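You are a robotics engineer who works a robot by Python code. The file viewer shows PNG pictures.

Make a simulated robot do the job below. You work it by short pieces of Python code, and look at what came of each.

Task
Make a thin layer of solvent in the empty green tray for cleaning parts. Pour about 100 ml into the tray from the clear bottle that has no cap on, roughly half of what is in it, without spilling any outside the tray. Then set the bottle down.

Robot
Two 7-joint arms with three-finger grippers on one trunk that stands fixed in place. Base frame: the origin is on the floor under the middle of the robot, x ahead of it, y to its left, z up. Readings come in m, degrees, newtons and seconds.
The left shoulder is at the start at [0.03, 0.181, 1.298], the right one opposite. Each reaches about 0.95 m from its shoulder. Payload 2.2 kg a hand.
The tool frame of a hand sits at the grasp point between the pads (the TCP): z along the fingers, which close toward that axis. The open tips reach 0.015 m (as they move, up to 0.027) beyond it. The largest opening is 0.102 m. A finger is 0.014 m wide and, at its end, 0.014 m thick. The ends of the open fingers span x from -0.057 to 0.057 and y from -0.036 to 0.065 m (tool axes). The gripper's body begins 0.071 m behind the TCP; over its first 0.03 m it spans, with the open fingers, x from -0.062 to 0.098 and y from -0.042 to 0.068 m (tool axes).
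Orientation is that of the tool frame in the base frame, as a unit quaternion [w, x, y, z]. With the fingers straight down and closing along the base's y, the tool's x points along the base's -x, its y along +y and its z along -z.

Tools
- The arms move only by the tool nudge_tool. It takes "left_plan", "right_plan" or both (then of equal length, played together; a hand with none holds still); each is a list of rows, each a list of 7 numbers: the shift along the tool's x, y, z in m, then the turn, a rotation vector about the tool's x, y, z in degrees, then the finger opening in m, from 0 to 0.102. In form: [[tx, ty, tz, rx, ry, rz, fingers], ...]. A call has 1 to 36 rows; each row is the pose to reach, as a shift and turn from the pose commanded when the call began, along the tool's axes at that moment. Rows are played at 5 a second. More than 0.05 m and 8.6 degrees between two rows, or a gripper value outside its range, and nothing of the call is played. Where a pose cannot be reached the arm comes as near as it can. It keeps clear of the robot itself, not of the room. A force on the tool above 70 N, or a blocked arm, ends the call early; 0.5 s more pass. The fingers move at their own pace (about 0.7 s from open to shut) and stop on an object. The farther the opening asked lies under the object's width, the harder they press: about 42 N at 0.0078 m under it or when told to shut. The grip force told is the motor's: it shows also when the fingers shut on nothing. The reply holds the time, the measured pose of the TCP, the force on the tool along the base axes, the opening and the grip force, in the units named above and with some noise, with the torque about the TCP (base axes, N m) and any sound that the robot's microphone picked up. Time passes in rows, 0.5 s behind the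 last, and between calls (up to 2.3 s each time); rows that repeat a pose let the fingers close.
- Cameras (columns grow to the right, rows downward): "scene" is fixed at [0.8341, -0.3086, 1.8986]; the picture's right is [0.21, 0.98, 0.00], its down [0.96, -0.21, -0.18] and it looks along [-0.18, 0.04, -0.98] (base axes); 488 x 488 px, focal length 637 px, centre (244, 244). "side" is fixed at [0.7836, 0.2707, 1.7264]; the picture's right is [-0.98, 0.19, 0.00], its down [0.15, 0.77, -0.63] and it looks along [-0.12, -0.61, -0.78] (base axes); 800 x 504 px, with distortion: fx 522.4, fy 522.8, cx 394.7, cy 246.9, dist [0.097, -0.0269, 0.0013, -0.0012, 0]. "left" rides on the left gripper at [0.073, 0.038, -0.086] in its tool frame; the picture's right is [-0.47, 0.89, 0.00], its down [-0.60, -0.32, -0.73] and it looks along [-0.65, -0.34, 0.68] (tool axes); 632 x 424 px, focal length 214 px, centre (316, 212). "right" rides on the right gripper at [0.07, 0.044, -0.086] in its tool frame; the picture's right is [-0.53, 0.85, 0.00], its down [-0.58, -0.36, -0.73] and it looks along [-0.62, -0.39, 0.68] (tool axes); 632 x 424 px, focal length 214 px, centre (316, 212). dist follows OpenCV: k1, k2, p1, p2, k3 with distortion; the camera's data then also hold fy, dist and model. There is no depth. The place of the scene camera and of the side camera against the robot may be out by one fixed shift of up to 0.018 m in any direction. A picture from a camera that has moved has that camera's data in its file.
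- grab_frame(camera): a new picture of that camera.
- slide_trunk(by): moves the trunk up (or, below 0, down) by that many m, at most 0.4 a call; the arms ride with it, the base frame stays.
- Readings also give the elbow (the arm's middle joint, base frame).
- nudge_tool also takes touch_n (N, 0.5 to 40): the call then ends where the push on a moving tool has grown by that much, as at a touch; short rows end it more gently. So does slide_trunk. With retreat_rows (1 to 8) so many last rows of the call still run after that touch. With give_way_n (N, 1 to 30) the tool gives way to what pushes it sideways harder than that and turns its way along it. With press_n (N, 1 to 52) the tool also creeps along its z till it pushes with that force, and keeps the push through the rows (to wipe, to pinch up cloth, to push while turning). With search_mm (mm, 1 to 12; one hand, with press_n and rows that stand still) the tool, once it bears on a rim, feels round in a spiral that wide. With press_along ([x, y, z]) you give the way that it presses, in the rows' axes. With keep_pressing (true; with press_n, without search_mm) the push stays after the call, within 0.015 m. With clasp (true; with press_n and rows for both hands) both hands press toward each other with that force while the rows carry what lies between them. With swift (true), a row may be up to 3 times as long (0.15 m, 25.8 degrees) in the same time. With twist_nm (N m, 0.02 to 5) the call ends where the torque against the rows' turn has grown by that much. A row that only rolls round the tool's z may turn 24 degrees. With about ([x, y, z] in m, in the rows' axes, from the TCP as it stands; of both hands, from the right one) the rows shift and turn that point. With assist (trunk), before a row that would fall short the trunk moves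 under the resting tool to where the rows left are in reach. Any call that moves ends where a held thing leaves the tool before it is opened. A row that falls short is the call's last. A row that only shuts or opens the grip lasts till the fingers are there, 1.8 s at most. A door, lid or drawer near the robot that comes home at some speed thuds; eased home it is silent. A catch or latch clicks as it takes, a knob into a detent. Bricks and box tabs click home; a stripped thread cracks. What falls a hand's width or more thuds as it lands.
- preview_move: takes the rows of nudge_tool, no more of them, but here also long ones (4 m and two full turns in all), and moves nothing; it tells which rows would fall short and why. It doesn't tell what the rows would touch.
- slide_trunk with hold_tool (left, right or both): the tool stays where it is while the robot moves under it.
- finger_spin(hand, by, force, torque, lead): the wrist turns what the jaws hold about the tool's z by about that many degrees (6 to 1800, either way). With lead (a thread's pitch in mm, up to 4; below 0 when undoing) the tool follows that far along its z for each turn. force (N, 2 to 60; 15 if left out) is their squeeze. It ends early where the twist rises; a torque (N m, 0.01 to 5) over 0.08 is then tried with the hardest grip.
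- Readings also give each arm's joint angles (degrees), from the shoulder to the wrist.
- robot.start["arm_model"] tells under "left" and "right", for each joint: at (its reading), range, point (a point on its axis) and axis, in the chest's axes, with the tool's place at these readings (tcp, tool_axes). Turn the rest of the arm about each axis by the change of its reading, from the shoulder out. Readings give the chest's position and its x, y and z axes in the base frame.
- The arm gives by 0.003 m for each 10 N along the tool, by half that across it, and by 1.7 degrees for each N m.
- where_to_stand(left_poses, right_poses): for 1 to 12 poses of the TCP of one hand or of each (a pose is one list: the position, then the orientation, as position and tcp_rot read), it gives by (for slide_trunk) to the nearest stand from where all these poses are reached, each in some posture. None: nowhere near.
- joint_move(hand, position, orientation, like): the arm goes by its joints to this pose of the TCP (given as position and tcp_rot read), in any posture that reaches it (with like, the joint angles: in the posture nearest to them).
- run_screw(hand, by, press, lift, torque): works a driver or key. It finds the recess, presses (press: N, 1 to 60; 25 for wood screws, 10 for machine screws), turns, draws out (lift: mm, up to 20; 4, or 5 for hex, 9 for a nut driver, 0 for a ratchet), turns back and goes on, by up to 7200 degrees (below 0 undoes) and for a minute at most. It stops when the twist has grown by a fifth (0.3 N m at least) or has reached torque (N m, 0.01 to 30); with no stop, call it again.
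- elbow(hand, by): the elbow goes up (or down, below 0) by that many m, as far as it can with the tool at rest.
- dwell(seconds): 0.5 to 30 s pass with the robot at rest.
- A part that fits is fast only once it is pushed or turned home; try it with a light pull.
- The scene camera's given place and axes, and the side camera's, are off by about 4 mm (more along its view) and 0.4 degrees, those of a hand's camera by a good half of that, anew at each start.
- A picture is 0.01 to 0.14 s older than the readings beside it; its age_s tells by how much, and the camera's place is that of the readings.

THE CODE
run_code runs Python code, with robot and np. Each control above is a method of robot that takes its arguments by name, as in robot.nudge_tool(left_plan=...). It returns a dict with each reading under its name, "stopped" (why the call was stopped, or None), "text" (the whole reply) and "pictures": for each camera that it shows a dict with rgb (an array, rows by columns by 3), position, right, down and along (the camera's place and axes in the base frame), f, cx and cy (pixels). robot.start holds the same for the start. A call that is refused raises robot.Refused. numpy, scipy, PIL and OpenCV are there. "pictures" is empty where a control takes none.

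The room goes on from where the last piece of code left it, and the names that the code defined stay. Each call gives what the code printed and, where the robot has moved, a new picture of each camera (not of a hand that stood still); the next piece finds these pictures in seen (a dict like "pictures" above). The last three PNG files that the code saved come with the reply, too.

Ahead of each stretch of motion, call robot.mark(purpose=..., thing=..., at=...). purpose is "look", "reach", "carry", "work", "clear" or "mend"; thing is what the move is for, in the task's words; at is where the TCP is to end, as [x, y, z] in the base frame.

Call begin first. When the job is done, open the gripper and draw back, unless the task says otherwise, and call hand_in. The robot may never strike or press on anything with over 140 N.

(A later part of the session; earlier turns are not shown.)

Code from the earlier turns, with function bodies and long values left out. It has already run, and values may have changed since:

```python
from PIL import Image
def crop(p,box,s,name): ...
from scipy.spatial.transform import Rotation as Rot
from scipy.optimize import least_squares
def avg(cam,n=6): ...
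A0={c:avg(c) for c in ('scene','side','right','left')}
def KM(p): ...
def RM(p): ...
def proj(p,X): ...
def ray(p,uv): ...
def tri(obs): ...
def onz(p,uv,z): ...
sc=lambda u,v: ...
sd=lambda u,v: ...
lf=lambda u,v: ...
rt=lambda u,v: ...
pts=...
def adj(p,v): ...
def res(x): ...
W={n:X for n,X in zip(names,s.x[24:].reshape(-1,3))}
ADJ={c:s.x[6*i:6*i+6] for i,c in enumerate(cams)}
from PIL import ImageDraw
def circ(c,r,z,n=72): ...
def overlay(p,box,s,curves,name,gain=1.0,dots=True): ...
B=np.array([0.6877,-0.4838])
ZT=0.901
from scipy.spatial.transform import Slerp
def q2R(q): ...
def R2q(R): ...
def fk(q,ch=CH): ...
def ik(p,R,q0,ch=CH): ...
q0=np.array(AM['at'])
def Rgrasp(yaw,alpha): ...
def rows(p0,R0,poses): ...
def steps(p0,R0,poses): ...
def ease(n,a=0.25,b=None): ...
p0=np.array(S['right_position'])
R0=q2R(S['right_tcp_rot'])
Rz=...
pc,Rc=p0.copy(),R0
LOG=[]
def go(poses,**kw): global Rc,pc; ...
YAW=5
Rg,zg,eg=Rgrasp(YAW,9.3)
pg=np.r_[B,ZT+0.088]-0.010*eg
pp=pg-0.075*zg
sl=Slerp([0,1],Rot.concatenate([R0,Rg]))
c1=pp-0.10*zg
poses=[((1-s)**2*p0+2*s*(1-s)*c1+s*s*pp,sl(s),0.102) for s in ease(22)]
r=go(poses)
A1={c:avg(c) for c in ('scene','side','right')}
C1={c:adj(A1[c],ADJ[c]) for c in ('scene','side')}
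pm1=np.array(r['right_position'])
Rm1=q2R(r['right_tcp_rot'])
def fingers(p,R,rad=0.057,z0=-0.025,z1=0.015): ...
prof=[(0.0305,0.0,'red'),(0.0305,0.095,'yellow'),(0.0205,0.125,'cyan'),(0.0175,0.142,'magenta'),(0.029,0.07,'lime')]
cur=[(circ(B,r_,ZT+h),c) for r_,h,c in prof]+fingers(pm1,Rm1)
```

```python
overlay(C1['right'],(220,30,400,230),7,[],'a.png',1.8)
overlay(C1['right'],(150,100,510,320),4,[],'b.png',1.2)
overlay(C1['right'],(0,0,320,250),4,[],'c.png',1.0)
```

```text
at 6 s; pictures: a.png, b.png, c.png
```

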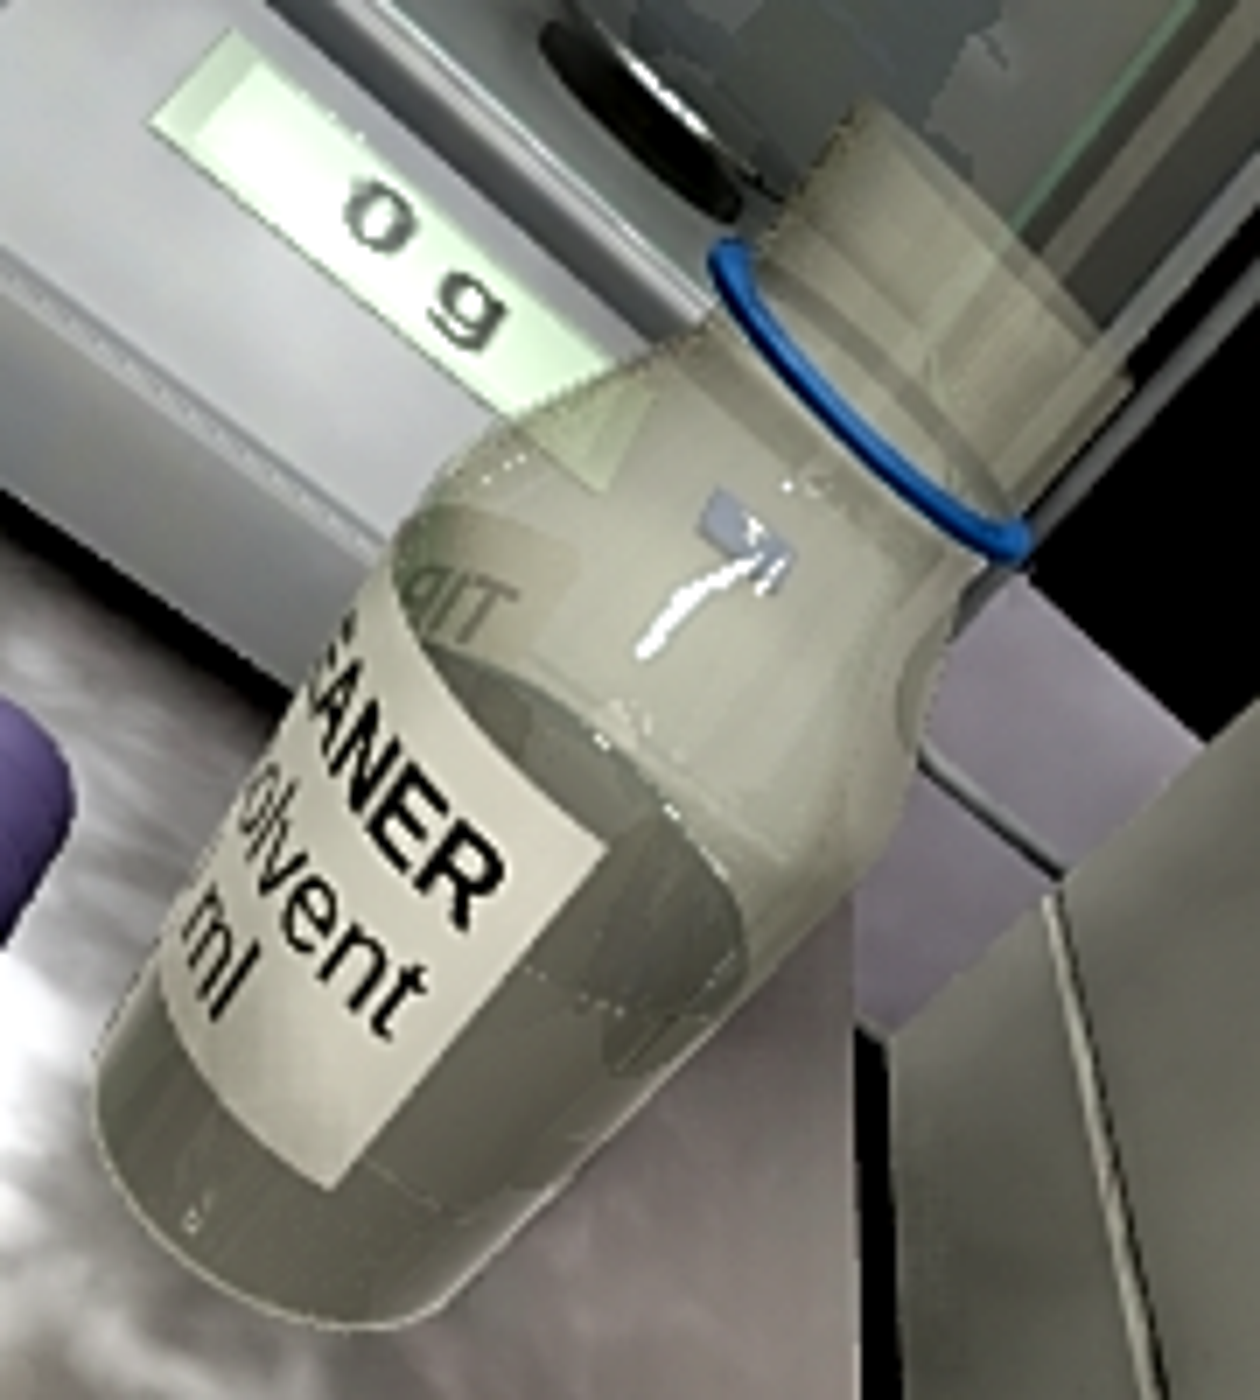

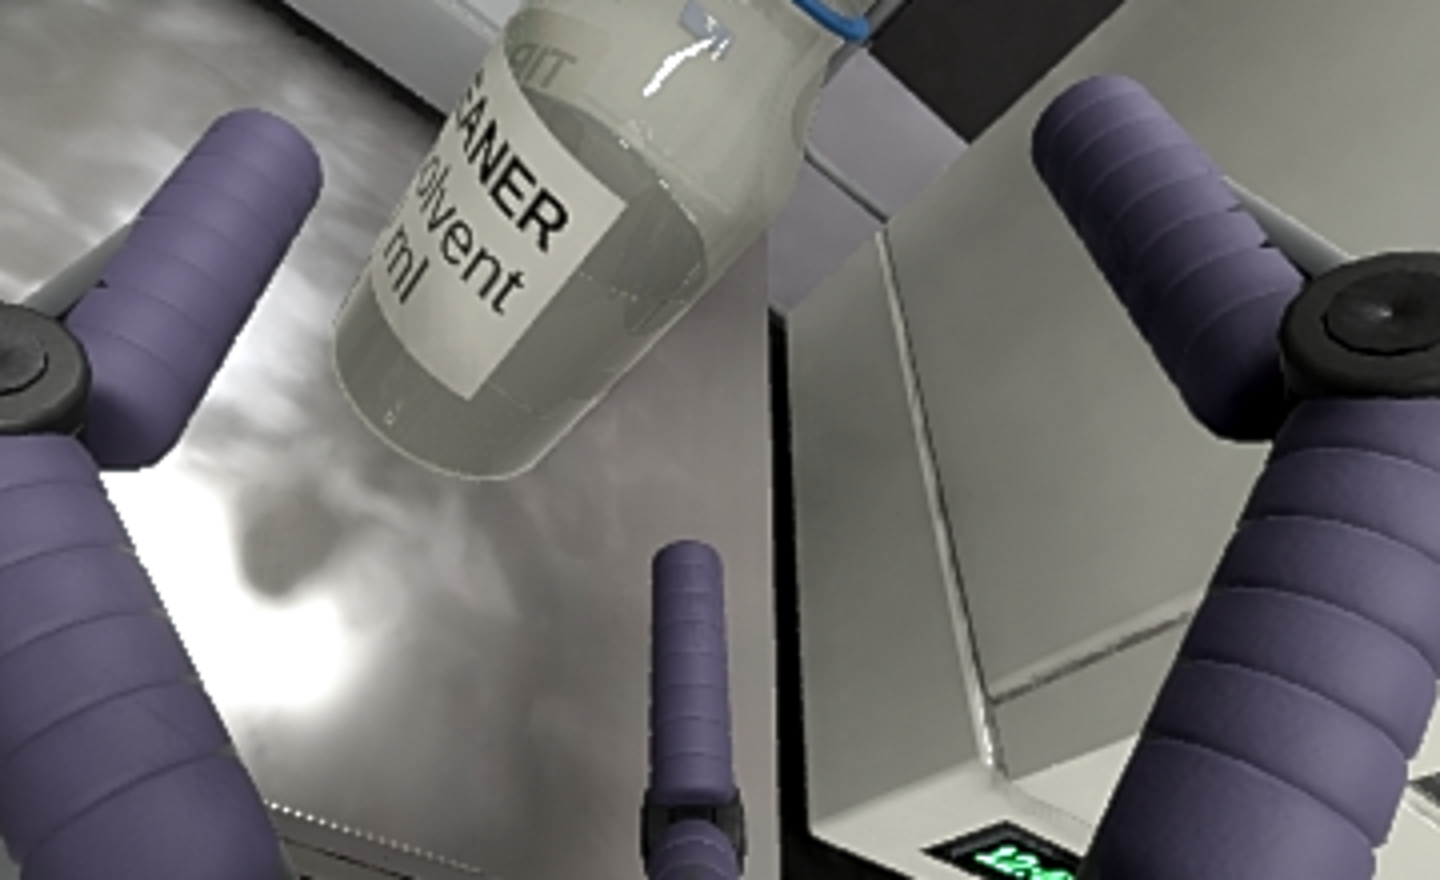

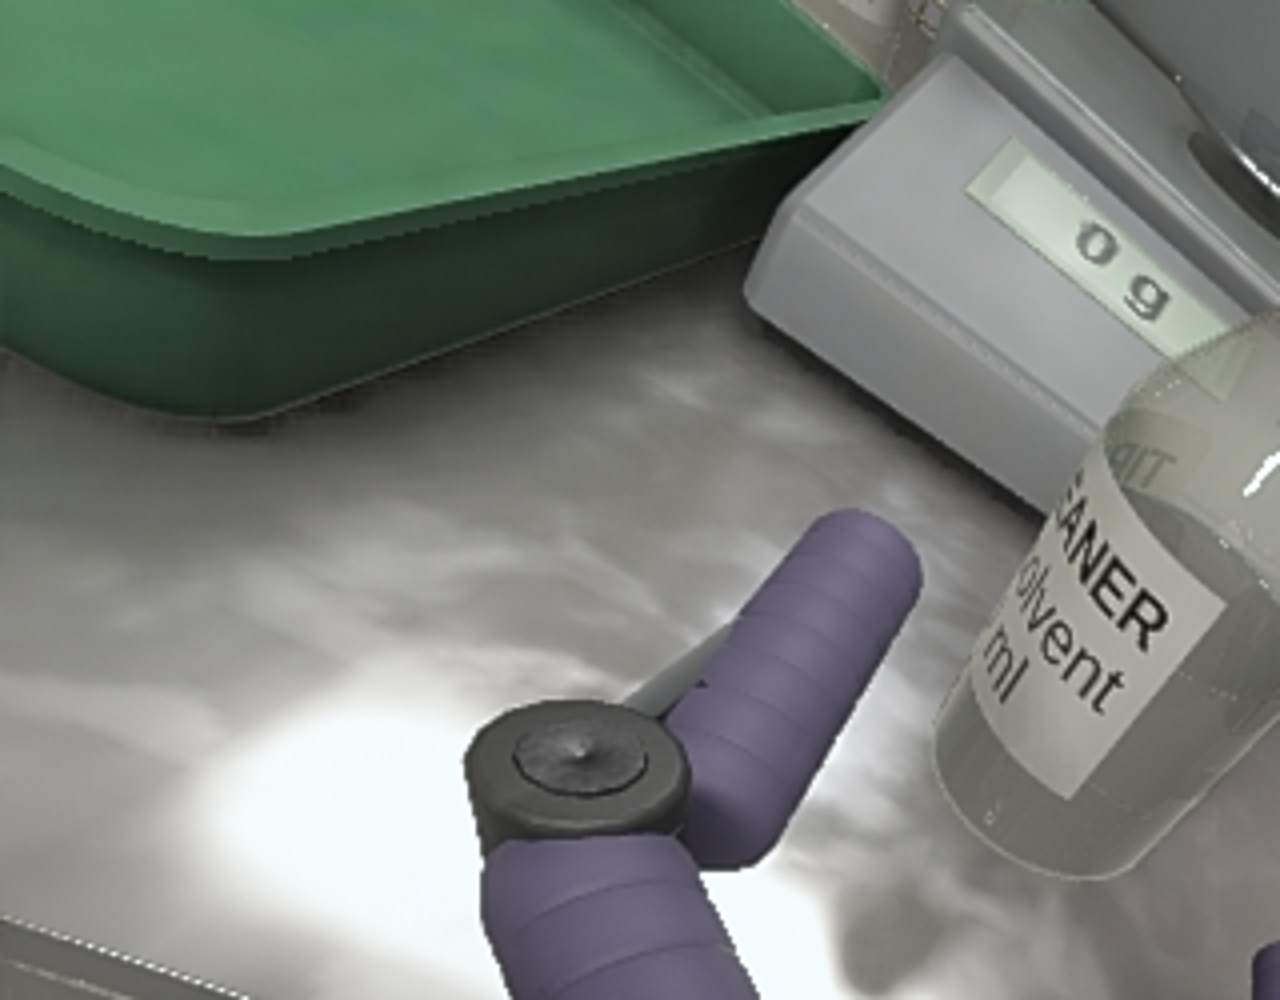

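```python
from scipy.interpolate import PchipInterpolator
from scipy.optimize import minimize_scalar
# nominal mount in the tool frame
def mount_of(p,pm,Rm): return Rm.inv().apply(p['position']-pm), Rm.inv().apply(RM(p))
m1=mount_of(A1['right'],pm1,Rm1);m0=mount_of(A0['right'],p0,R0);print(m0,m1)
MP=(m0[0]+m1[0])/2;MR=Rot.from_matrix(((m0[1]+m1[1])/2).T)   # cam->tool
def tool_from_pic(p):
    R=Rot.from_matrix(RM(p).T)*MR.inv();return p['position']-R.apply(MP),R
def handcam(p,pt,Rt,v):
    q=dict(p);q['position']=pt+Rt.apply(MP+v[:3]);M=(Rt*Rot.from_rotvec(v[3:6])*MR).as_matrix()
    q['right'],q['down'],q['along']=M[:,0],M[:,1],M[:,2];return q
T0=tool_from_pic(A0['right']);T1=tool_from_pic(A1['right'])
a7=lambda L:[(220+u/7,30+v/7) for u,v in L]; b4=lambda L:[(150+u/4,100+v/4) for u,v in L]
fedge={330:b4([(200,143),(150,200),(315,203),(250,312),(190,415),(250,108),(300,128),(322,175)]),90:b4([(1042,175),(1110,285),(1180,395),(1155,95),(1215,160),(1105,75),(1055,100),(1032,145)]),210:b4([(652,580),(650,760),(724,580),(732,760),(687,540)])}
ftip={330:[('scene',(20+665/6,130+660/6)),('side',(335+543/8,120+606/8))],90:[('scene',(20+288/6,130+702/6)),('side',(335+450/8,120+208/8))],210:[('scene',(20+333/6,130+793/6)),('side',(335+437/8,120+459/8))]}
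body=a7([(110,1025),(200,868),(300,695),(370,580),(480,1265),(600,1140),(720,1020),(830,905)])
neck=a7([(770,215),(830,140),(1050,480),(1120,400)])
ringp=a7([(728,262),(770,345),(850,435),(930,505),(1005,545),(870,335),(950,425),(790,270)])
pts2={k:list(v) for k,v in pts.items()}
pts2['d2'].append(('r1',a7([(148,124)])[0]));pts2['d3'].append(('r1',a7([(232,27)])[0]));pts2['d1'].append(('r1',a7([(603,494)])[0]));pts2['d4'].append(('r1',a7([(657,400)])[0]));pts2['T'].append(('r1',a7([(745,540)])[0]))
pts2['lab1']=[('r1',a7([(607,846)])[0]),('right',(350+350/12,155+407/12))];pts2['lab2']=[('r1',a7([(332,1192)])[0]),('right',(350+287/12,155+198/12))]
names2=list(pts2)
def linedist(o,d,c,a):
    n=np.cross(d,a);return abs((c-o)@n)/np.linalg.norm(n)
ts=np.linspace(0.04,0.22,721)
def curve_px(C,X,uv):
    P=proj(C,X);a=P[:-1];b=P[1:];t=np.clip(((uv-a)*(b-a)).sum(1)/((b-a)**2).sum(1),0,1);D=uv-(a+t[:,None]*(b-a));i=np.argmin((D**2).sum(1));e=(b-a)[i]
    return np.sign(e[0]*D[i,1]-e[1]*D[i,0])*np.linalg.norm(D[i])
def build(x):
    C={c:adj(A0[c],x[6*i:6*i+6]) for i,c in enumerate(['scene','side','left'])}
    Rt1=Rot.from_rotvec(x[30:33])*T1[1]
    C['right']=handcam(A0['right'],T0[0]+x[24:27],Rot.from_rotvec(x[27:30])*T0[1],x[18:24])
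    C['r1']=handcam(A1['right'],T1[0],Rt1,x[18:24]);return C,Rt1
def res2(x):
    C,Rt1=build(x);rf,rr,zt,Rb,Rn,Rr=x[33:39];X=dict(zip(names2,x[39:].reshape(-1,3)));r=[]
    for n in names2:
        for c,uv in pts2[n]: r+=list((proj(C[c],X[n])[0]-uv)/(0.9 if n.startswith('tr') else 0.45))
    for i in range(3): r+=list(x[6*i:6*i+3]/(0.009 if i<2 else 0.003))+list(x[6*i+3:6*i+6]/np.radians(0.35))
    r+=list(x[18:21]/0.002)+list(x[21:24]/np.radians(0.25))+list(x[24:27]/0.0015)+list(x[27:33]/np.radians(0.2))
    zz=[X[n][2] for n in('corner','y1','y2')];r+=[(zz[0]-zz[1])/0.001,(zz[0]-zz[2])/0.001]
    zz=np.array([X[n][2] for n in('tr1','tr2','tr3','tr4')]); r+=list((zz-zz.mean())/0.001)
    o=C['r1']['position']
    for a,L in fedge.items():
        c=rf*np.array([np.cos(np.radians(a)),np.sin(np.radians(a))])
        for uv in L:
            Q=Rt1.inv().apply(o+ts[:,None]*ray(C['r1'],uv)-T1[0]);e=0.003
            d1=np.linalg.norm(Q[:,:2]-c,axis=1)-(rr-e);d2=Q[:,2]-(zt-e)
            sd_=np.hypot(np.maximum(d1,0),np.maximum(d2,0))+np.minimum(np.maximum(d1,d2),0)-e;r.append(sd_.min()/0.0003)
        for cn,uv in ftip[a]: r+=list((proj(C[cn],T1[0]+Rt1.apply([*c,zt]))[0]-uv)/0.5)
    r+=[(rf-0.0575)/0.001,(rr-0.007)/0.0005,(zt-0.015)/0.001]
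    up=np.array([0,0,1.])
    r+=[(linedist(o,ray(C['r1'],uv),X['ring'],up)-Rb)/0.0004 for uv in body]
    r+=[(linedist(o,ray(C['r1'],uv),X['ring'],up)-Rn)/0.0004 for uv in neck]
    r+=[curve_px(C['r1'],circ(X['ring'],Rr,X['ring'][2],145),np.array(uv))/0.7 for uv in ringp]
    r+=[(np.linalg.norm(X[n][:2]-X['ring'][:2])-Rb-0.0003)/0.0005 for n in('lab1','lab2')]
    return np.array(r)
Xi=[W.get(n,np.array([0.66,-0.485,0.98 if n=='lab1' else 0.925])) for n in names2]
x0=np.r_[ADJ['scene'],ADJ['side'],np.zeros(21),0.057,0.007,0.015,0.0305,0.0175,0.019,np.ravel(Xi)]
x0[39+3*names2.index('ring')+1]-=0.005
s2=least_squares(res2,x0,x_scale=0.01,loss='soft_l1',f_scale=2)
print(s2.cost,len(s2.fun)-len(s2.x));sg=np.sqrt(np.diag(np.linalg.inv(s2.jac.T@s2.jac)))
x=s2.x;print('mount',np.round(x[18:21],4),np.degrees(x[21:24]).round(2),'t0',x[24:27].round(4),np.degrees(x[27:33]).round(2));print(x[33:39].round(4),sg[33:39].round(4))
W2=dict(zip(names2,x[39:].reshape(-1,3)))
for i,n in enumerate(names2):print(n,W2[n].round(4),sg[39+3*i:42+3*i].round(4))
CC,Rt1=build(x);MV=x[18:24].copy();ADJ2={'scene':x[0:6].copy(),'side':x[6:12].copy()}
```

```text
(array([ 0.06885621,  0.04313252, -0.08487631]), array([[-5.32108561e-01,  8.46665082e-01,  7.26356521e-04],
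       [-5.77365300e-01, -3.62182852e-01, -7.31782448e-01],
       [-6.19344513e-01, -3.89728640e-01,  6.81584127e-01]])) (array([ 0.06915221,  0.04475507, -0.08517567]), array([[-0.53569978,  0.84436692, -0.00196394],
       [-0.57440667, -0.36623258, -0.73204214],
       [-0.61883601, -0.39106538,  0.68129374]]))
33.408165660691715 118
mount [-0.0006 -0.0031  0.0002] [0.13 0.11 0.03] t0 [ 0.0003 -0.0005  0.0003] [-0.01 -0.06 -0.06 -0.08  0.07 -0.07]
[0.0579 0.0067 0.0148 0.0306 0.0174 0.0199] [0.0004 0.0001 0.0008 0.0002 0.0002 0.0008]
T [ 0.8627 -0.5156  0.9606] [0.0014 0.0008 0.001 ]
d1 [ 0.8469 -0.4849  0.9535] [0.0014 0.0007 0.001 ]
d2 [ 0.8483 -0.3864  0.9524] [0.0014 0.0008 0.0009]
d3 [ 0.8796 -0.3865  0.9655] [0.0015 0.0009 0.001 ]
d4 [ 0.8795 -0.4856  0.9658] [0.0014 0.0008 0.001 ]
ring [ 0.6888 -0.4877  1.0263] [0.001  0.0003 0.0004]
corner [ 0.5801 -0.5995  0.9001] [0.0011 0.001  0.0014]
y1 [0.729  0.073  0.8999] [0.0019 0.0022 0.0016]
y2 [ 0.9684 -0.0048  0.9   ] [0.0022 0.0021 0.0016]
cap [ 1.1173 -0.2016  0.9129] [0.0028 0.0024 0.0031]
tr1 [ 0.6566 -0.3349  0.9385] [0.0014 0.0014 0.0017]
tr2 [0.6608 0.0369 0.9386] [0.0018 0.0021 0.0017]
tr3 [0.9226 0.0325 0.9388] [0.0023 0.0022 0.0017]
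tr4 [ 0.9205 -0.3392  0.9386] [0.0018 0.0015 0.0017]
post1 [ 0.8962 -0.3553  1.2058] [0.0016 0.0014 0.002 ]
post2 [ 0.8952 -0.5566  1.2071] [0.0016 0.0013 0.0018]
lab1 [ 0.658  -0.4879  0.9864] [0.001  0.0004 0.0005]
lab2 [ 0.6578 -0.4884  0.928 ] [0.001  0.0005 0.0009]
at 6 s; pictures: none, as the robot has not moved
```

```python
B=W2['ring'][:2].copy();ZT=0.900;H1=CC['r1']
def fitcirc(C,uvs,r0,z0,fixr=False):
    f=lambda v:[curve_px(C,circ(B,v[0],v[1],181),np.array(uv)) for uv in uvs]+[(v[0]-r0)/(1e-5 if fixr else 0.01)]
    s=least_squares(f,[r0,z0],x_scale=0.01);return (s.x-[0,ZT]).round(4),s.fun.round(1)
print('liq',fitcirc(H1,a7([(450,650),(520,678),(600,735),(680,822),(735,900),(750,960),(520,968),(590,1004),(660,1015)]),0.029,0.97))
print('top',fitcirc(H1,a7([(1000,222),(868,97),(1130,380),(940,160),(1080,315)]),0.0174,1.046))
print('bot',fitcirc(H1,a7([(97,1130),(150,1230),(250,1305),(360,1330)]),0.030,0.902))
print('liqbot',fitcirc(H1,a7([(105,1125),(157,1225),(255,1298),(360,1320),(400,1185),(450,1220)]),0.028,0.904))
import matplotlib;matplotlib.use('Agg');import matplotlib.pyplot as plt
plt.figure(figsize=(7,9))
t=np.linspace(0.1,0.3,800)
for L,c in (([(370,580),(420,500),(470,445),(550,395),(650,350),(700,328),(718,305),(770,215),(830,140)],'b'),([(830,905),(880,835),(910,770),(935,680),(960,600),(1050,480)],'r')):
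    for uv in a7(L):
        Q=H1['position']+t[:,None]*ray(H1,uv);plt.plot(np.linalg.norm(Q[:,:2]-B,axis=1)*1000,(Q[:,2]-ZT)*1000,c,lw=.7)
plt.xlim(10,45);plt.ylim(75,150);plt.gca().set_aspect(1);plt.grid();plt.savefig('b.png')
```

```text
liq (array([0.0299, 0.0688]), array([-0.4,  0. , -0.2, -0.7,  0.4,  0.8,  0.2,  0.2, -0.8,  0.1]))
top (array([0.0253, 0.1443]), array([-1.2,  0.9,  1.4, -0.9, -0.2,  0.8]))
bot (array([0.0292, 0.0014]), array([-0.4, -0.1,  0.1,  0.4, -0.1]))
liqbot (array([ 0.0253, -0.0025]), array([ 0.6, -0.9, -0.7,  0.7, -3.1,  2.7, -0.3]))
Traceback (most recent call last):
  File "code12", line 10, in <module>
    import matplotlib;matplotlib.use('Agg');import matplotlib.pyplot as plt
    ^^^^^^^^^^^^^^^^^
ModuleNotFoundError: No module named 'matplotlib'
at 6 s; pictures: none, as the robot has not moved
```

```python
t=np.linspace(0.1,0.3,2000)
im=Image.new('RGB',(600,1000),'white');d=ImageDraw.Draw(im);mp=lambda r_,h:((r_-5)*13,(150-h)*13)
for g in range(10,50,5):d.line([mp(g,70),mp(g,150)],fill='#ccc');d.text(mp(g,76),str(g),fill='black')
for g in range(75,151,5):d.line([mp(5,g),mp(50,g)],fill='#ccc');d.text(mp(5,g),str(g),fill='black')
for L,c in (([(370,580),(420,500),(470,445),(550,395),(650,350),(700,328),(718,305),(770,215),(830,140),(868,97)],'blue'),([(830,905),(880,835),(910,770),(935,680),(960,600),(1050,480),(1130,380)],'red')):
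    for uv in a7(L):
        Q=H1['position']+t[:,None]*ray(H1,uv);d.line([mp(a,b) for a,b in zip(np.linalg.norm(Q[:,:2]-B,axis=1)*1000,(Q[:,2]-ZT)*1000)],fill=c)
im.save('b.png')
prof=[(0.0306,0.003,'red'),(0.0306,0.098,'yellow'),(0.0195,0.1263,'cyan'),(0.0174,0.144,'magenta'),(0.029,0.0688,'lime'),(0.0174,0.120,'white')]
cur=[(circ(B,r_,ZT+h),c) for r_,h,c in prof]
overlay(H1,(220,30,400,230),7,cur,'a.png',1.8)
overlay(adj(A1['side'],ADJ2['side']),(330,145,410,230),12,cur,'c.png',1.8)
```

```text
at 6 s; pictures: b.png, a.png, c.png
```

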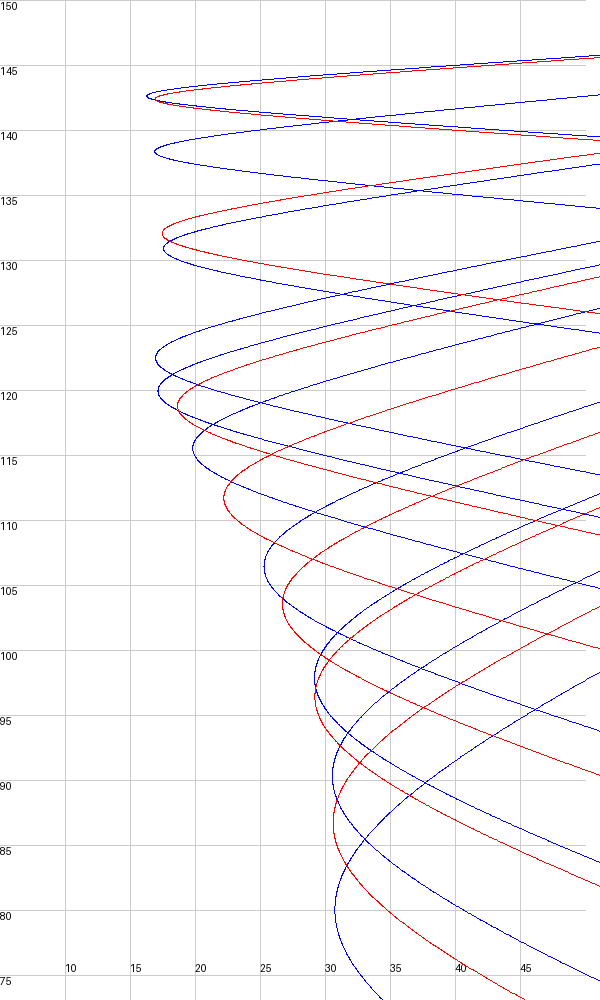

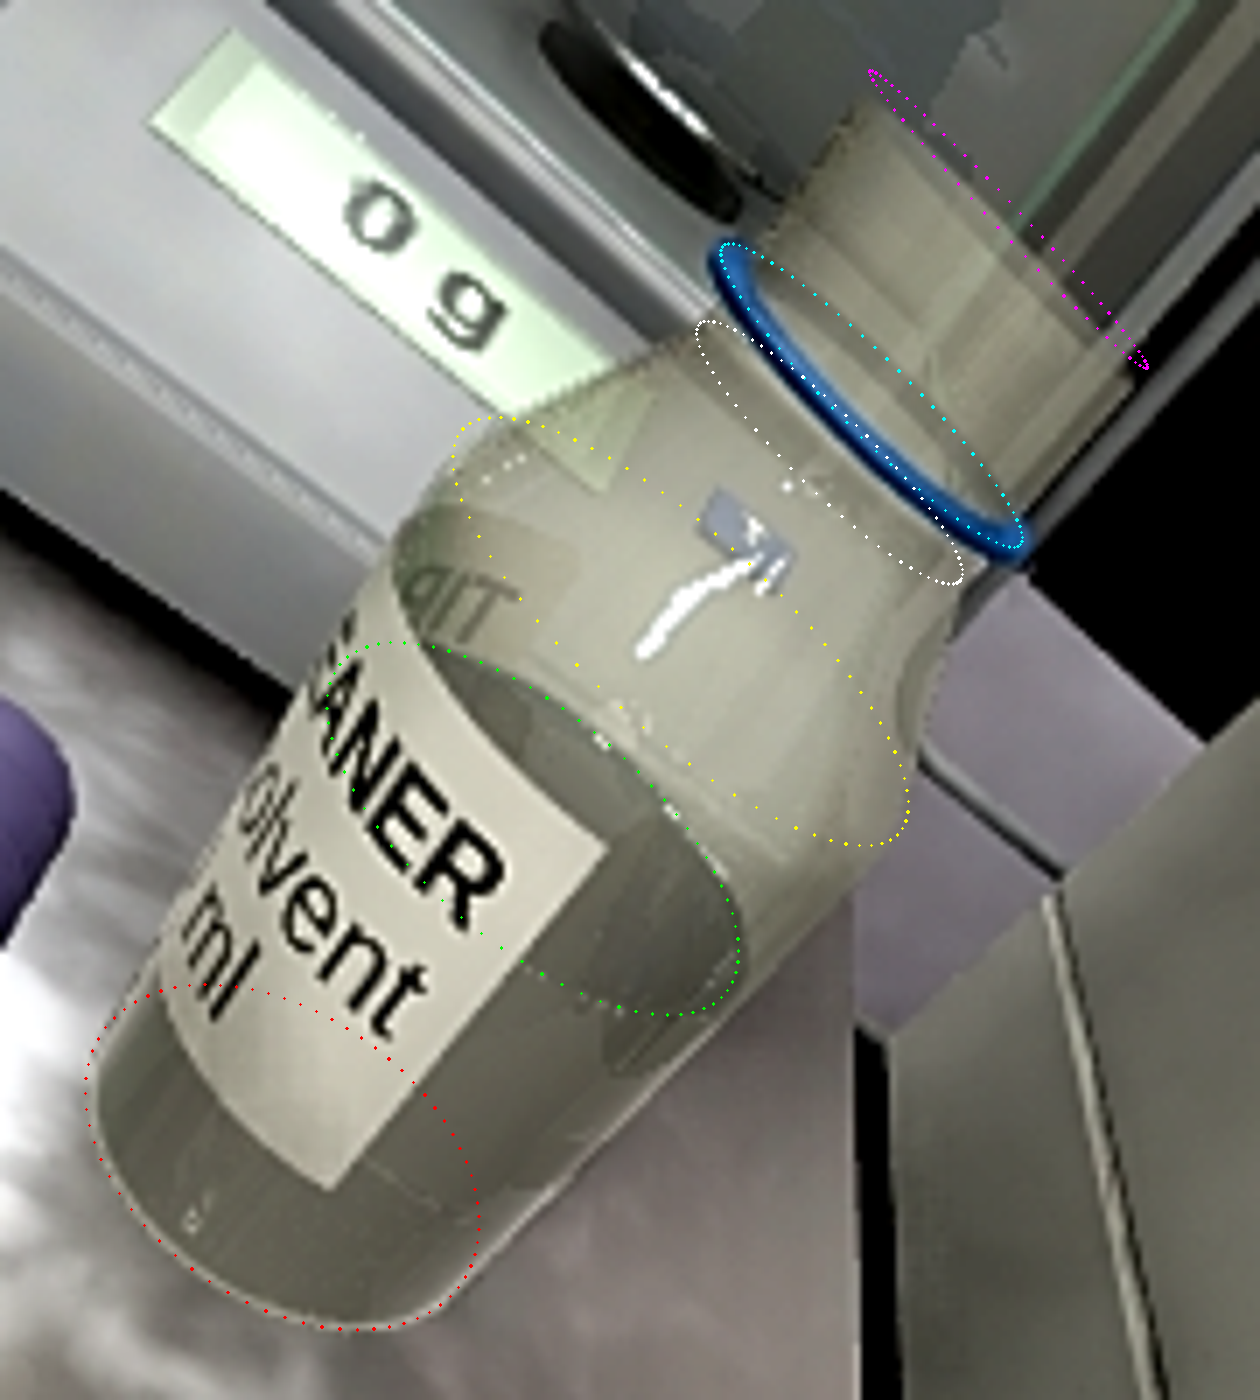

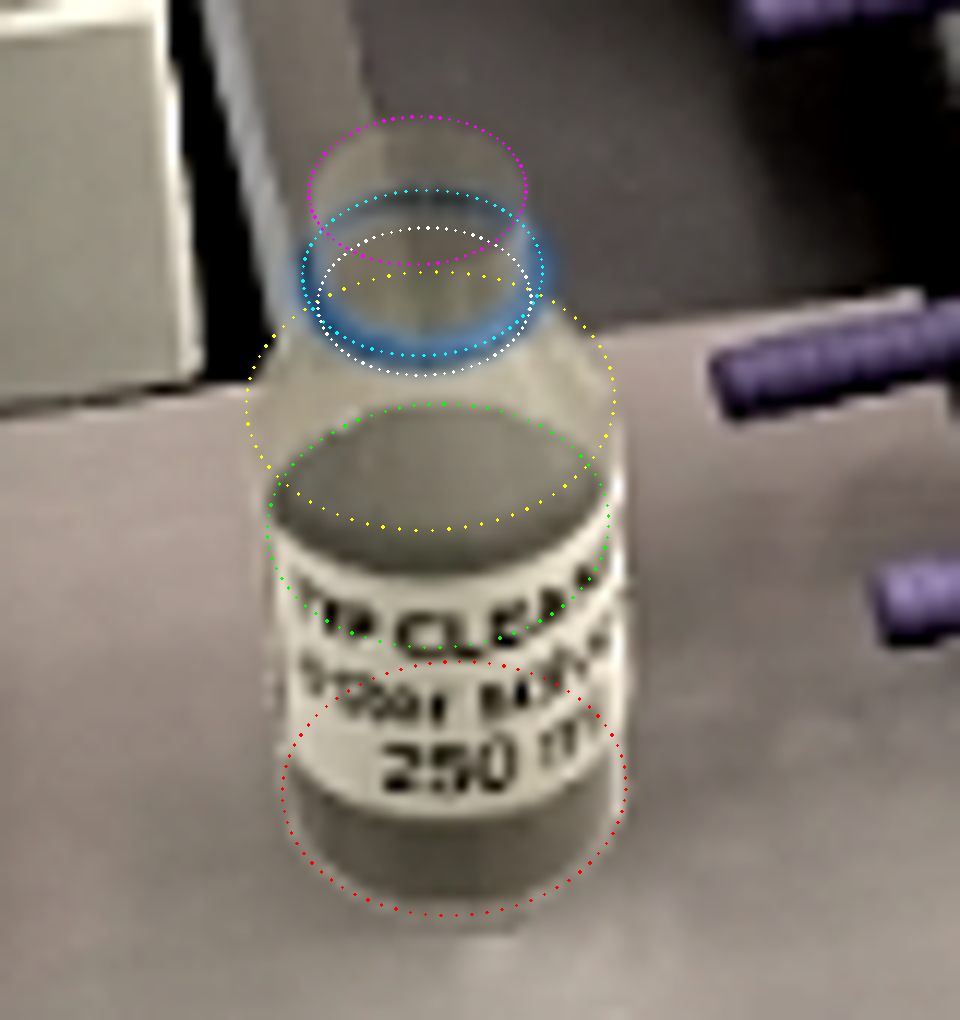

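```python
off=T1[0]-pc;print('offset',off.round(4),np.degrees((Rt1*Rc.inv()).as_rotvec()).round(2))
Rg,zg,eg=Rgrasp(YAW,9.5)
pg=np.r_[B,ZT+0.0912]-0.0081*eg+0.002*zg-np.clip(off,-0.0015,0.0015)
sl=Slerp([0,1],Rot.concatenate([Rc,Rg]));pa=pc.copy();c1=pg-0.05*zg
poses=[((1-s)**2*pa+2*s*(1-s)*c1+s*s*pg,sl(s),0.102) for s in ease(9,0.35,0.5)]
poses+=[(pg,Rg,g) for g in (0.092,0.083,0.075)]
print(steps(pc,Rc,poses),pg)
robot.mark(purpose='reach',thing='clear bottle that has no cap on',at=[float(v) for v in pg])
r=go(poses)
```

```text
offset [-0.0004  0.0007  0.0018] [-0.06  0.16  0.3 ]
(np.float64(0.013015936460907665), np.float64(0.03197829199338429)) [ 0.69187778 -0.49627868  0.9897    ]
stopped: None | err mm [-0.3  1.8  0.1] deg [-0.15 -0.01 -0.17]
t: 9.5
right_position: [0.6916, -0.4945, 0.9898]
right_tcp_rot: [0.379, 0.563, 0.428, 0.597]
right_wrist_force: [0.1, 0.6, 1.3]
right_mean force: [0.04, -0.3, -0.02]
right_ft_torque: [0.03, 0.0, -0.01]
right_opening: 0.0754
right_grasp_force: 11.2
right_joint angles: [44.0, 58.4, 28.3, 53.7, 123.3, 64.0, -57.6]
right_elbow: [0.2806, -0.4312, 1.2817]
right joints allow a turn about the tool's z of: [230.0, -120.0]
trunk travel left (down, up): [-0.382, 0.158]
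chest position: [0.0055, -0.003, 1.2961]
chest axes: [[1.0, 0.0, -0.0037], [0.0, 1.0, 0.002], [0.0037, -0.002, 1.0]]
at 10 s; pictures: scene, right, side
```

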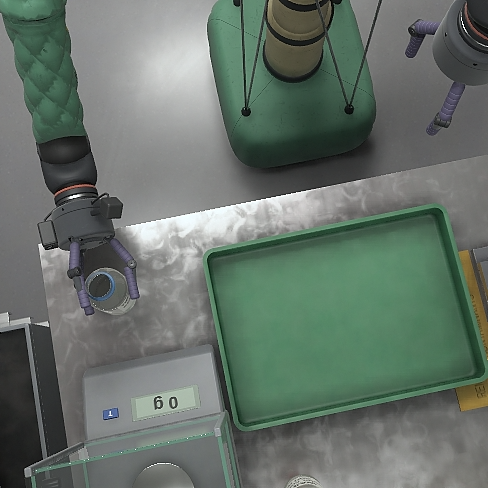

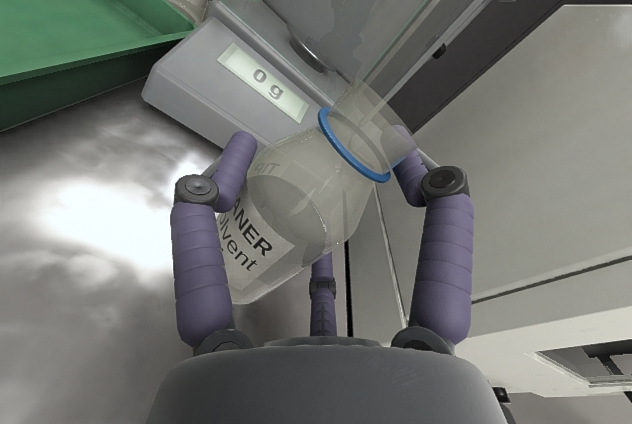

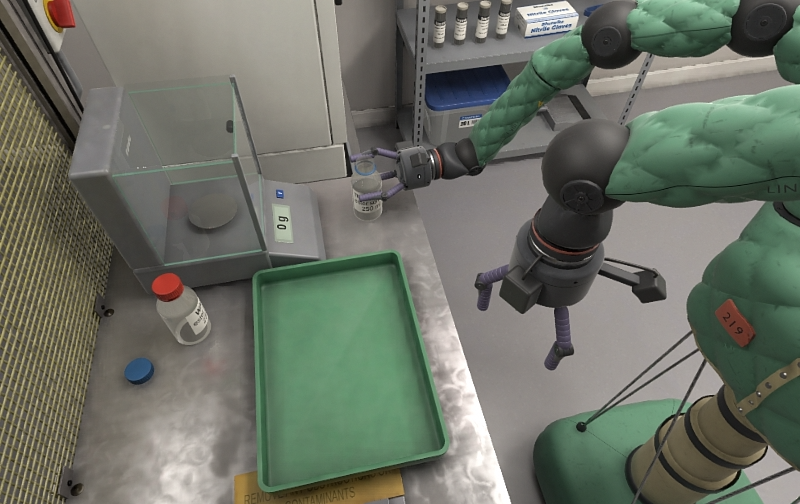

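```python
def snap(n=6):
    A={c:avg(c,n) for c in ('scene','side','right')}
    T=tool_from_pic(A['right'])
    C={c:adj(A[c],ADJ2[c]) for c in ('scene','side')};C['right']=handcam(A['right'],T[0],T[1],MV);return C,T
C2,T2=snap()
print(T2[0]-pc,np.degrees((T2[1]*Rc.inv()).as_rotvec()))
PROF=[(0.0306,0.003,'red'),(0.0306,0.0864,'yellow'),(0.0195,0.126,'cyan'),(0.0173,0.1425,'magenta'),(0.0297,0.0688,'lime')]
cur=[(circ(B,r_,ZT+h),c) for r_,h,c in PROF]
overlay(C2['right'],(170,60,470,330),4,cur,'a.png',1.5)
overlay(C2['scene'],(45,200,165,330),7,[],'b.png',1.0)
overlay(C2['side'],(335,130,455,235),8,[],'c.png',1.0)
```

```text
[0.00033029 0.00117141 0.00019546] [-0.09291795 -0.16369959 -0.09947072]
at 10 s; pictures: a.png, b.png, c.png
```

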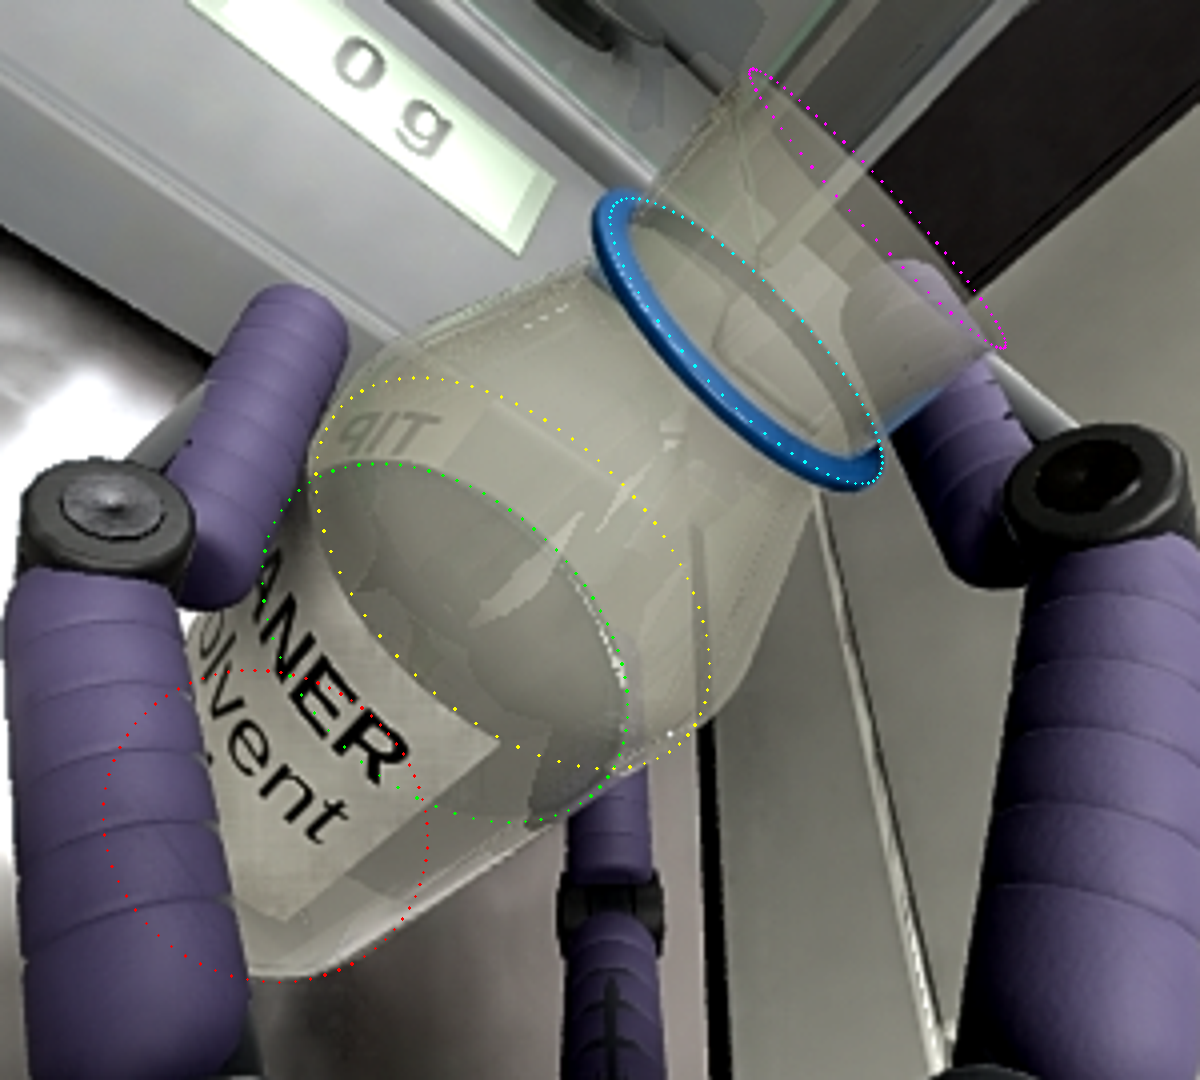

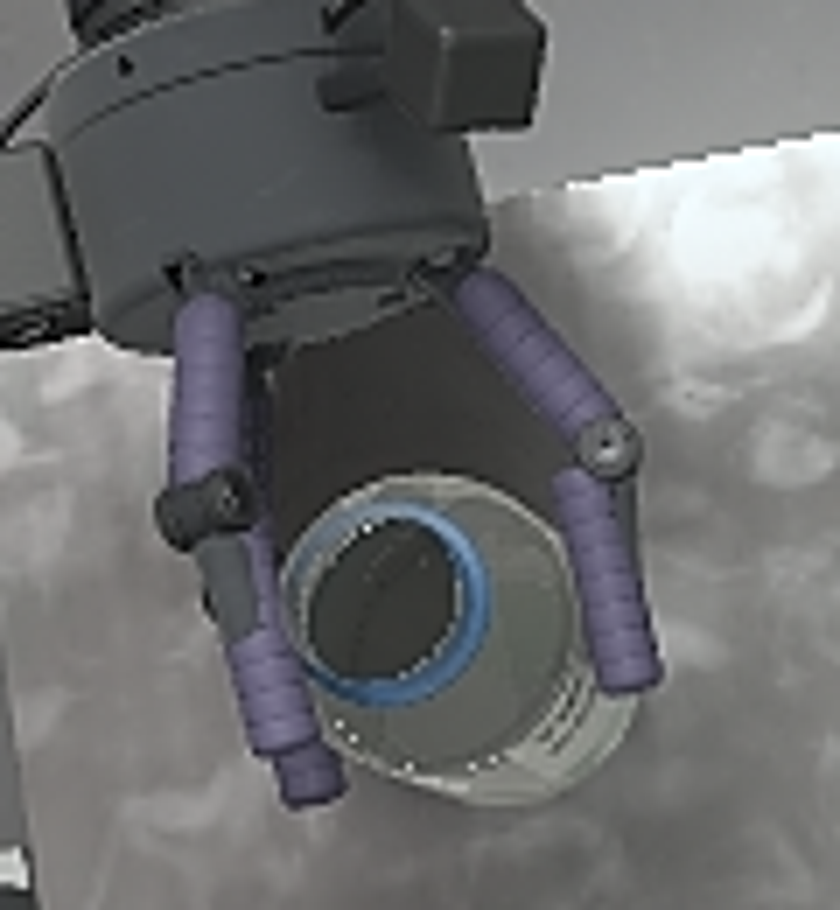

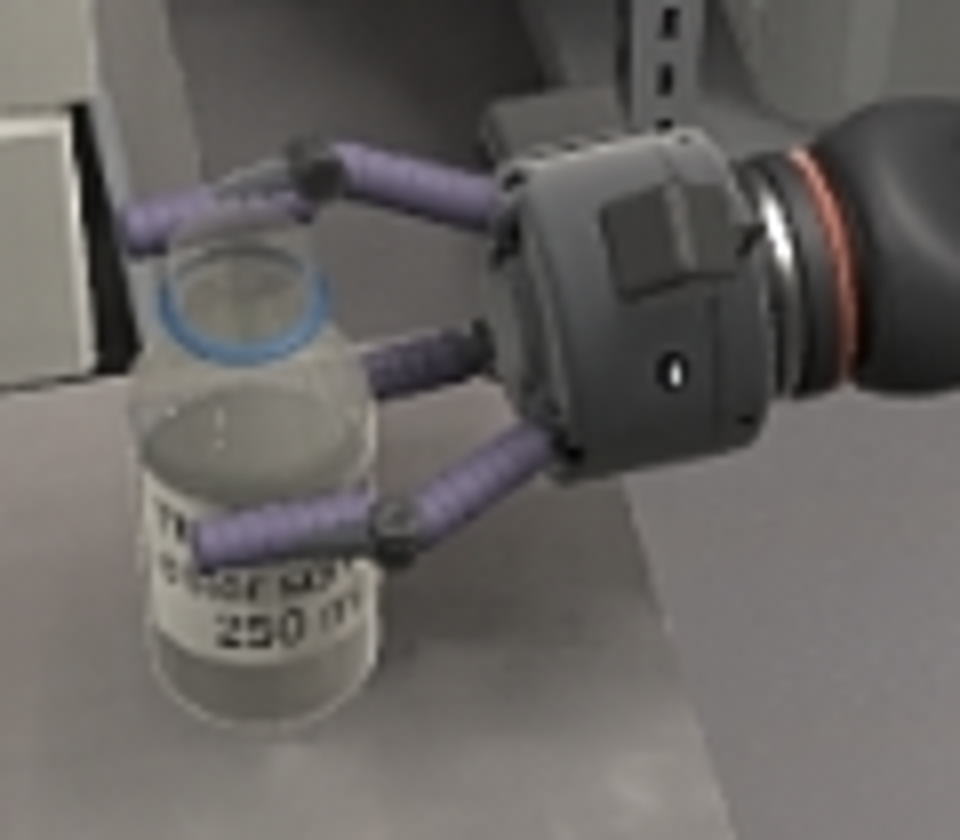

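```python
hs=np.array([0,3,88,92,97,103.5,106.5,112,115.6,120.5,124,142.5]);rs=np.array([28.5,30.6,30.6,30.5,29.3,26.7,25.2,22,19.7,17.4,17.3,17.3])
def vol_plane(theta,d,wall=0.9,hb=1.2):
    # liquid where h*cos - u*sin < d (mm), u toward the pour side
    h=np.linspace(hb,142.5,1415);r_=np.interp(h,hs,rs)-wall;th=np.radians(theta)
    u=np.clip((h*np.cos(th)-d)/max(np.sin(th),1e-6),-r_,r_)
    A=r_**2*np.arccos(u/r_)-u*np.sqrt(r_**2-u**2);return A.mean()*(142.5-hb)/1000
def vret(theta,wall=0.9,head=0):
    th=np.radians(theta);return vol_plane(theta,142.5*np.cos(th)-(17.3-wall)*np.sin(th)+head,wall)
print('V0',vol_plane(0,68.8),'full',vol_plane(0,143))
for th in range(60,92,2):print(th,round(vret(th),1),round(vret(th,head=1.5),1))
# bottle frame in the tool frame
Rb0=Rot.from_matrix(np.c_[zg,eg,[0,0,1]])
BT=(T2[1].inv().apply(np.r_[B,ZT]-T2[0]),T2[1].inv()*Rb0)
BETA=22;YAW2=34
db=np.array([np.sin(np.radians(BETA)),np.cos(np.radians(BETA)),0])
def Rbot(th): return Rz(YAW2)*Rot.from_rotvec(np.cross([0,0,1],db)*np.radians(th))
lipb=db*0.0173+[0,0,0.1425]
def pose_lip(lip,th):
    Rb=Rbot(th);Rt=Rb*BT[1].inv();o=lip-Rb.apply(lipb);return o-Rt.apply(BT[0]),Rt
q=np.array(r['right_joint angles']);poses=[(pc+[0,0,0.065],Rc,0.072)]
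for th,z in ((0,1.105),(20,1.08),(40,1.045),(60,1.01),(70,0.99),(82,0.97),(90,0.965)):
    p,R=pose_lip(np.array([0.79,-0.145-0.05*max(0,1-th/70),z]),th);poses.append((p,R,0.072))
for p,R,g in poses:
    q,e=ik(p,R,q);print(p.round(3),q.round(),round(e,2),'cam',(p+R.apply(MP)).round(3),'F',(p+R.apply([0.04,-0.023,0.021])).round(3),'wrist',fk(q)[2][5].round(2))
print(robot.preview_move(right_plan=rows(pc,Rc,poses))['text'])
```

```text
V0 187.1228960816436 full 322.2880077211308
60 279.5 284.6
62 273.2 278.7
64 265.8 271.9
66 257.2 263.9
68 246.9 254.3
70 234.6 242.9
72 219.5 228.8
74 201.6 211.7
76 182.4 192.8
78 162.5 173.0
80 142.3 152.9
82 122.2 132.6
84 102.4 112.6
86 83.3 93.1
88 65.0 74.3
90 47.9 56.6
[ 0.692 -0.496  1.055] [ 43.  49.  29.  60. 124.  62. -56.] 0.0 cam [ 0.603 -0.455  1.12 ] F [ 0.709 -0.449  1.047] wrist [ 0.46 -0.52  1.05]
[ 0.8   -0.217  1.052] [ 22.  66.  21.  49. 109.  58. -45.] 0.01 cam [ 0.702 -0.223  1.117] F [ 0.792 -0.167  1.045] wrist [ 0.61 -0.34  1.05]
[ 0.804 -0.219  1.039] [ 21.  63.  24.  49. 107.  50. -61.] 0.0 cam [ 0.701 -0.204  1.095] F [ 0.797 -0.175  1.014] wrist [ 0.61 -0.34  1.07]
[ 0.806 -0.216  1.02 ] [ 20.  60.  28.  48. 109.  42. -81.] 0.01 cam [ 0.7   -0.185  1.061] F [ 0.802 -0.183  0.982] wrist [ 0.61 -0.32  1.07]
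[ 0.807 -0.207  1.004] [  17.   56.   37.   44.  117.   34. -105.] 0.01 cam [ 0.699 -0.165  1.024] F [ 0.806 -0.188  0.957] wrist [ 0.61 -0.29  1.08]
[ 0.807 -0.2    0.994] [  16.   54.   43.   40.  124.   30. -120.] 0.01 cam [ 0.698 -0.156  1.003] F [ 0.808 -0.19   0.944] wrist [ 0.61 -0.27  1.07]
[ 0.807 -0.198  0.986] [  14.   53.   51.   33.  134.   27. -139.] 0.01 cam [ 0.698 -0.153  0.981] F [ 0.809 -0.198  0.935] wrist [ 0.6  -0.25  1.07]
[ 0.806 -0.195  0.988] [  13.   50.   57.   28.  141.   24. -152.] 0.01 cam [ 0.697 -0.152  0.974] F [ 0.81  -0.202  0.938] wrist [ 0.6  -0.24  1.07]
every row is in reach
at 10 s; pictures: scene, side
```

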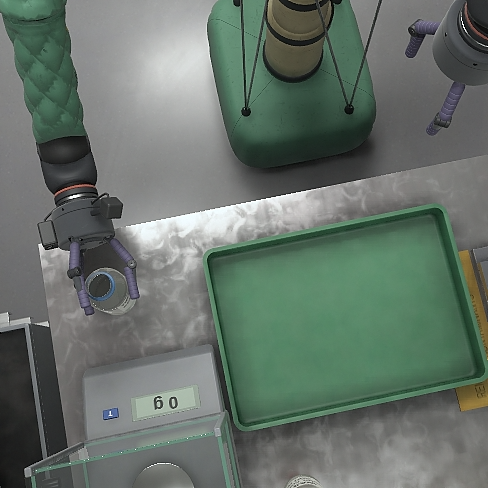

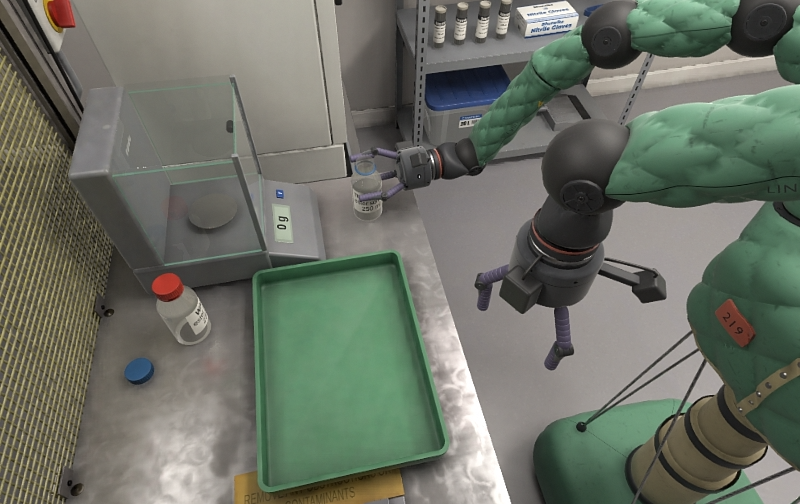

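```python
BETA=25;YAW2=31
db=np.array([np.sin(np.radians(BETA)),np.cos(np.radians(BETA)),0]);lipb=db*0.0173+[0,0,0.1425]
G=0.072
p_grasp,R_grasp=pc.copy(),Rc
pu,Ru=pose_lip(np.array([0.795,-0.205,1.105]),0)
def bez(P,s): P=np.array(P);return (1-s)**3*P[0]+3*s*(1-s)**2*P[1]+3*s*s*(1-s)*P[2]+s**3*P[3]
def arcpath(P,ss):
    u=np.linspace(0,1,400);X=np.array([bez(P,v) for v in u]);L=np.r_[0,np.cumsum(np.linalg.norm(np.diff(X,axis=0),axis=1))];return [bez(P,np.interp(s*L[-1],L,u)) for s in ss]
smooth=lambda v:(lambda w:w*w*(3-2*w))(np.clip(v,0,1))
ss=ease(20,0.45,0.4);X=arcpath([pc,pc+[0,0,0.10],pu+[-0.08,-0.2,0.02],pu],ss)
sl=Slerp([0,1],Rot.concatenate([Rc,Ru]))
poses=[(pc,Rc,G)]+[(p,sl(smooth((s-0.05)/0.95)),G) for p,s in zip(X,ss)]
print([tuple((p+R.apply(BT[0])).round(3).tolist()) for p,R,g in poses],steps(pc,Rc,poses))
robot.mark(purpose='carry',thing='clear bottle that has no cap on',at=[float(v) for v in pu])
r=go(poses)
w=robot.dwell(seconds=2);print(w['text'])
```

```text
[(0.688, -0.489, 0.9), (0.688, -0.489, 0.902), (0.688, -0.489, 0.908), (0.689, -0.488, 0.919), (0.69, -0.485, 0.933), (0.692, -0.479, 0.948), (0.698, -0.466, 0.963), (0.706, -0.448, 0.972), (0.714, -0.427, 0.977), (0.724, -0.404, 0.978), (0.733, -0.382, 0.977), (0.742, -0.36, 0.976), (0.751, -0.337, 0.974), (0.76, -0.315, 0.972), (0.768, -0.293, 0.97), (0.776, -0.273, 0.968), (0.783, -0.256, 0.966), (0.789, -0.242, 0.964), (0.793, -0.231, 0.963), (0.796, -0.224, 0.963), (0.797, -0.222, 0.962)] (np.float64(0.02460067378295212), np.float64(2.9496307483588913))
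stopped: None | err mm [-0.2  1.1  1.1] deg [0.15 0.09 0.12]
t: 14.7
right_position: [0.8029, -0.2262, 1.0535]
right_tcp_rot: [0.233, 0.452, 0.543, 0.669]
right_wrist_force: [-0.7, 0.2, -1.5]
right_ft_torque: [0.02, -0.02, 0.03]
right_opening: 0.0752
right_grasp_force: 23.7
right_joint angles: [22.3, 62.6, 24.8, 49.6, 112.9, 57.4, -47.3]
right_elbow: [0.3595, -0.3262, 1.3055]
right joints allow a turn about the tool's z of: [220.0, -130.0]
trunk travel left (down, up): [-0.382, 0.158]
chest position: [0.0047, -0.0017, 1.2959]
chest axes: [[1.0, 0.0, -0.0042], [0.0, 1.0, 0.0012], [0.0042, -0.0012, 1.0]]
t: 16.7
left_position: [0.5615, -0.0127, 1.2065]
left_tcp_rot: [-0.001, 0.0, 1.0, 0.0]
left_wrist_force: [-0.2, -1.0, 0.5]
left_mean force: [0.06, 0.15, -0.05]
left_ft_torque: [0.03, 0.03, 0.01]
left_opening: 0.0995
left_grasp_force: 0.1
left_joint angles: [-23.5, 39.7, 5.1, 83.4, -21.0, 61.7, 35.1]
left_elbow: [0.2867, 0.162, 1.5714]
right_position: [0.8034, -0.2263, 1.0537]
right_tcp_rot: [0.233, 0.452, 0.543, 0.669]
right_wrist_force: [-0.3, 0.3, -2.4]
right_mean force: [0.03, 0.11, -2.08]
right_ft_torque: [-0.02, 0.0, 0.0]
right_opening: 0.0752
right_grasp_force: 23.6
right_joint angles: [22.3, 62.6, 24.8, 49.5, 112.8, 57.3, -47.2]
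right_elbow: [0.3595, -0.3262, 1.3055]
trunk travel left (down, up): [-0.382, 0.158]
chest position: [0.0047, -0.0017, 1.2959]
chest axes: [[1.0, 0.0, -0.0042], [0.0, 1.0, 0.0012], [0.0042, -0.0012, 1.0]]
at 17 s; pictures: scene, right, side
```

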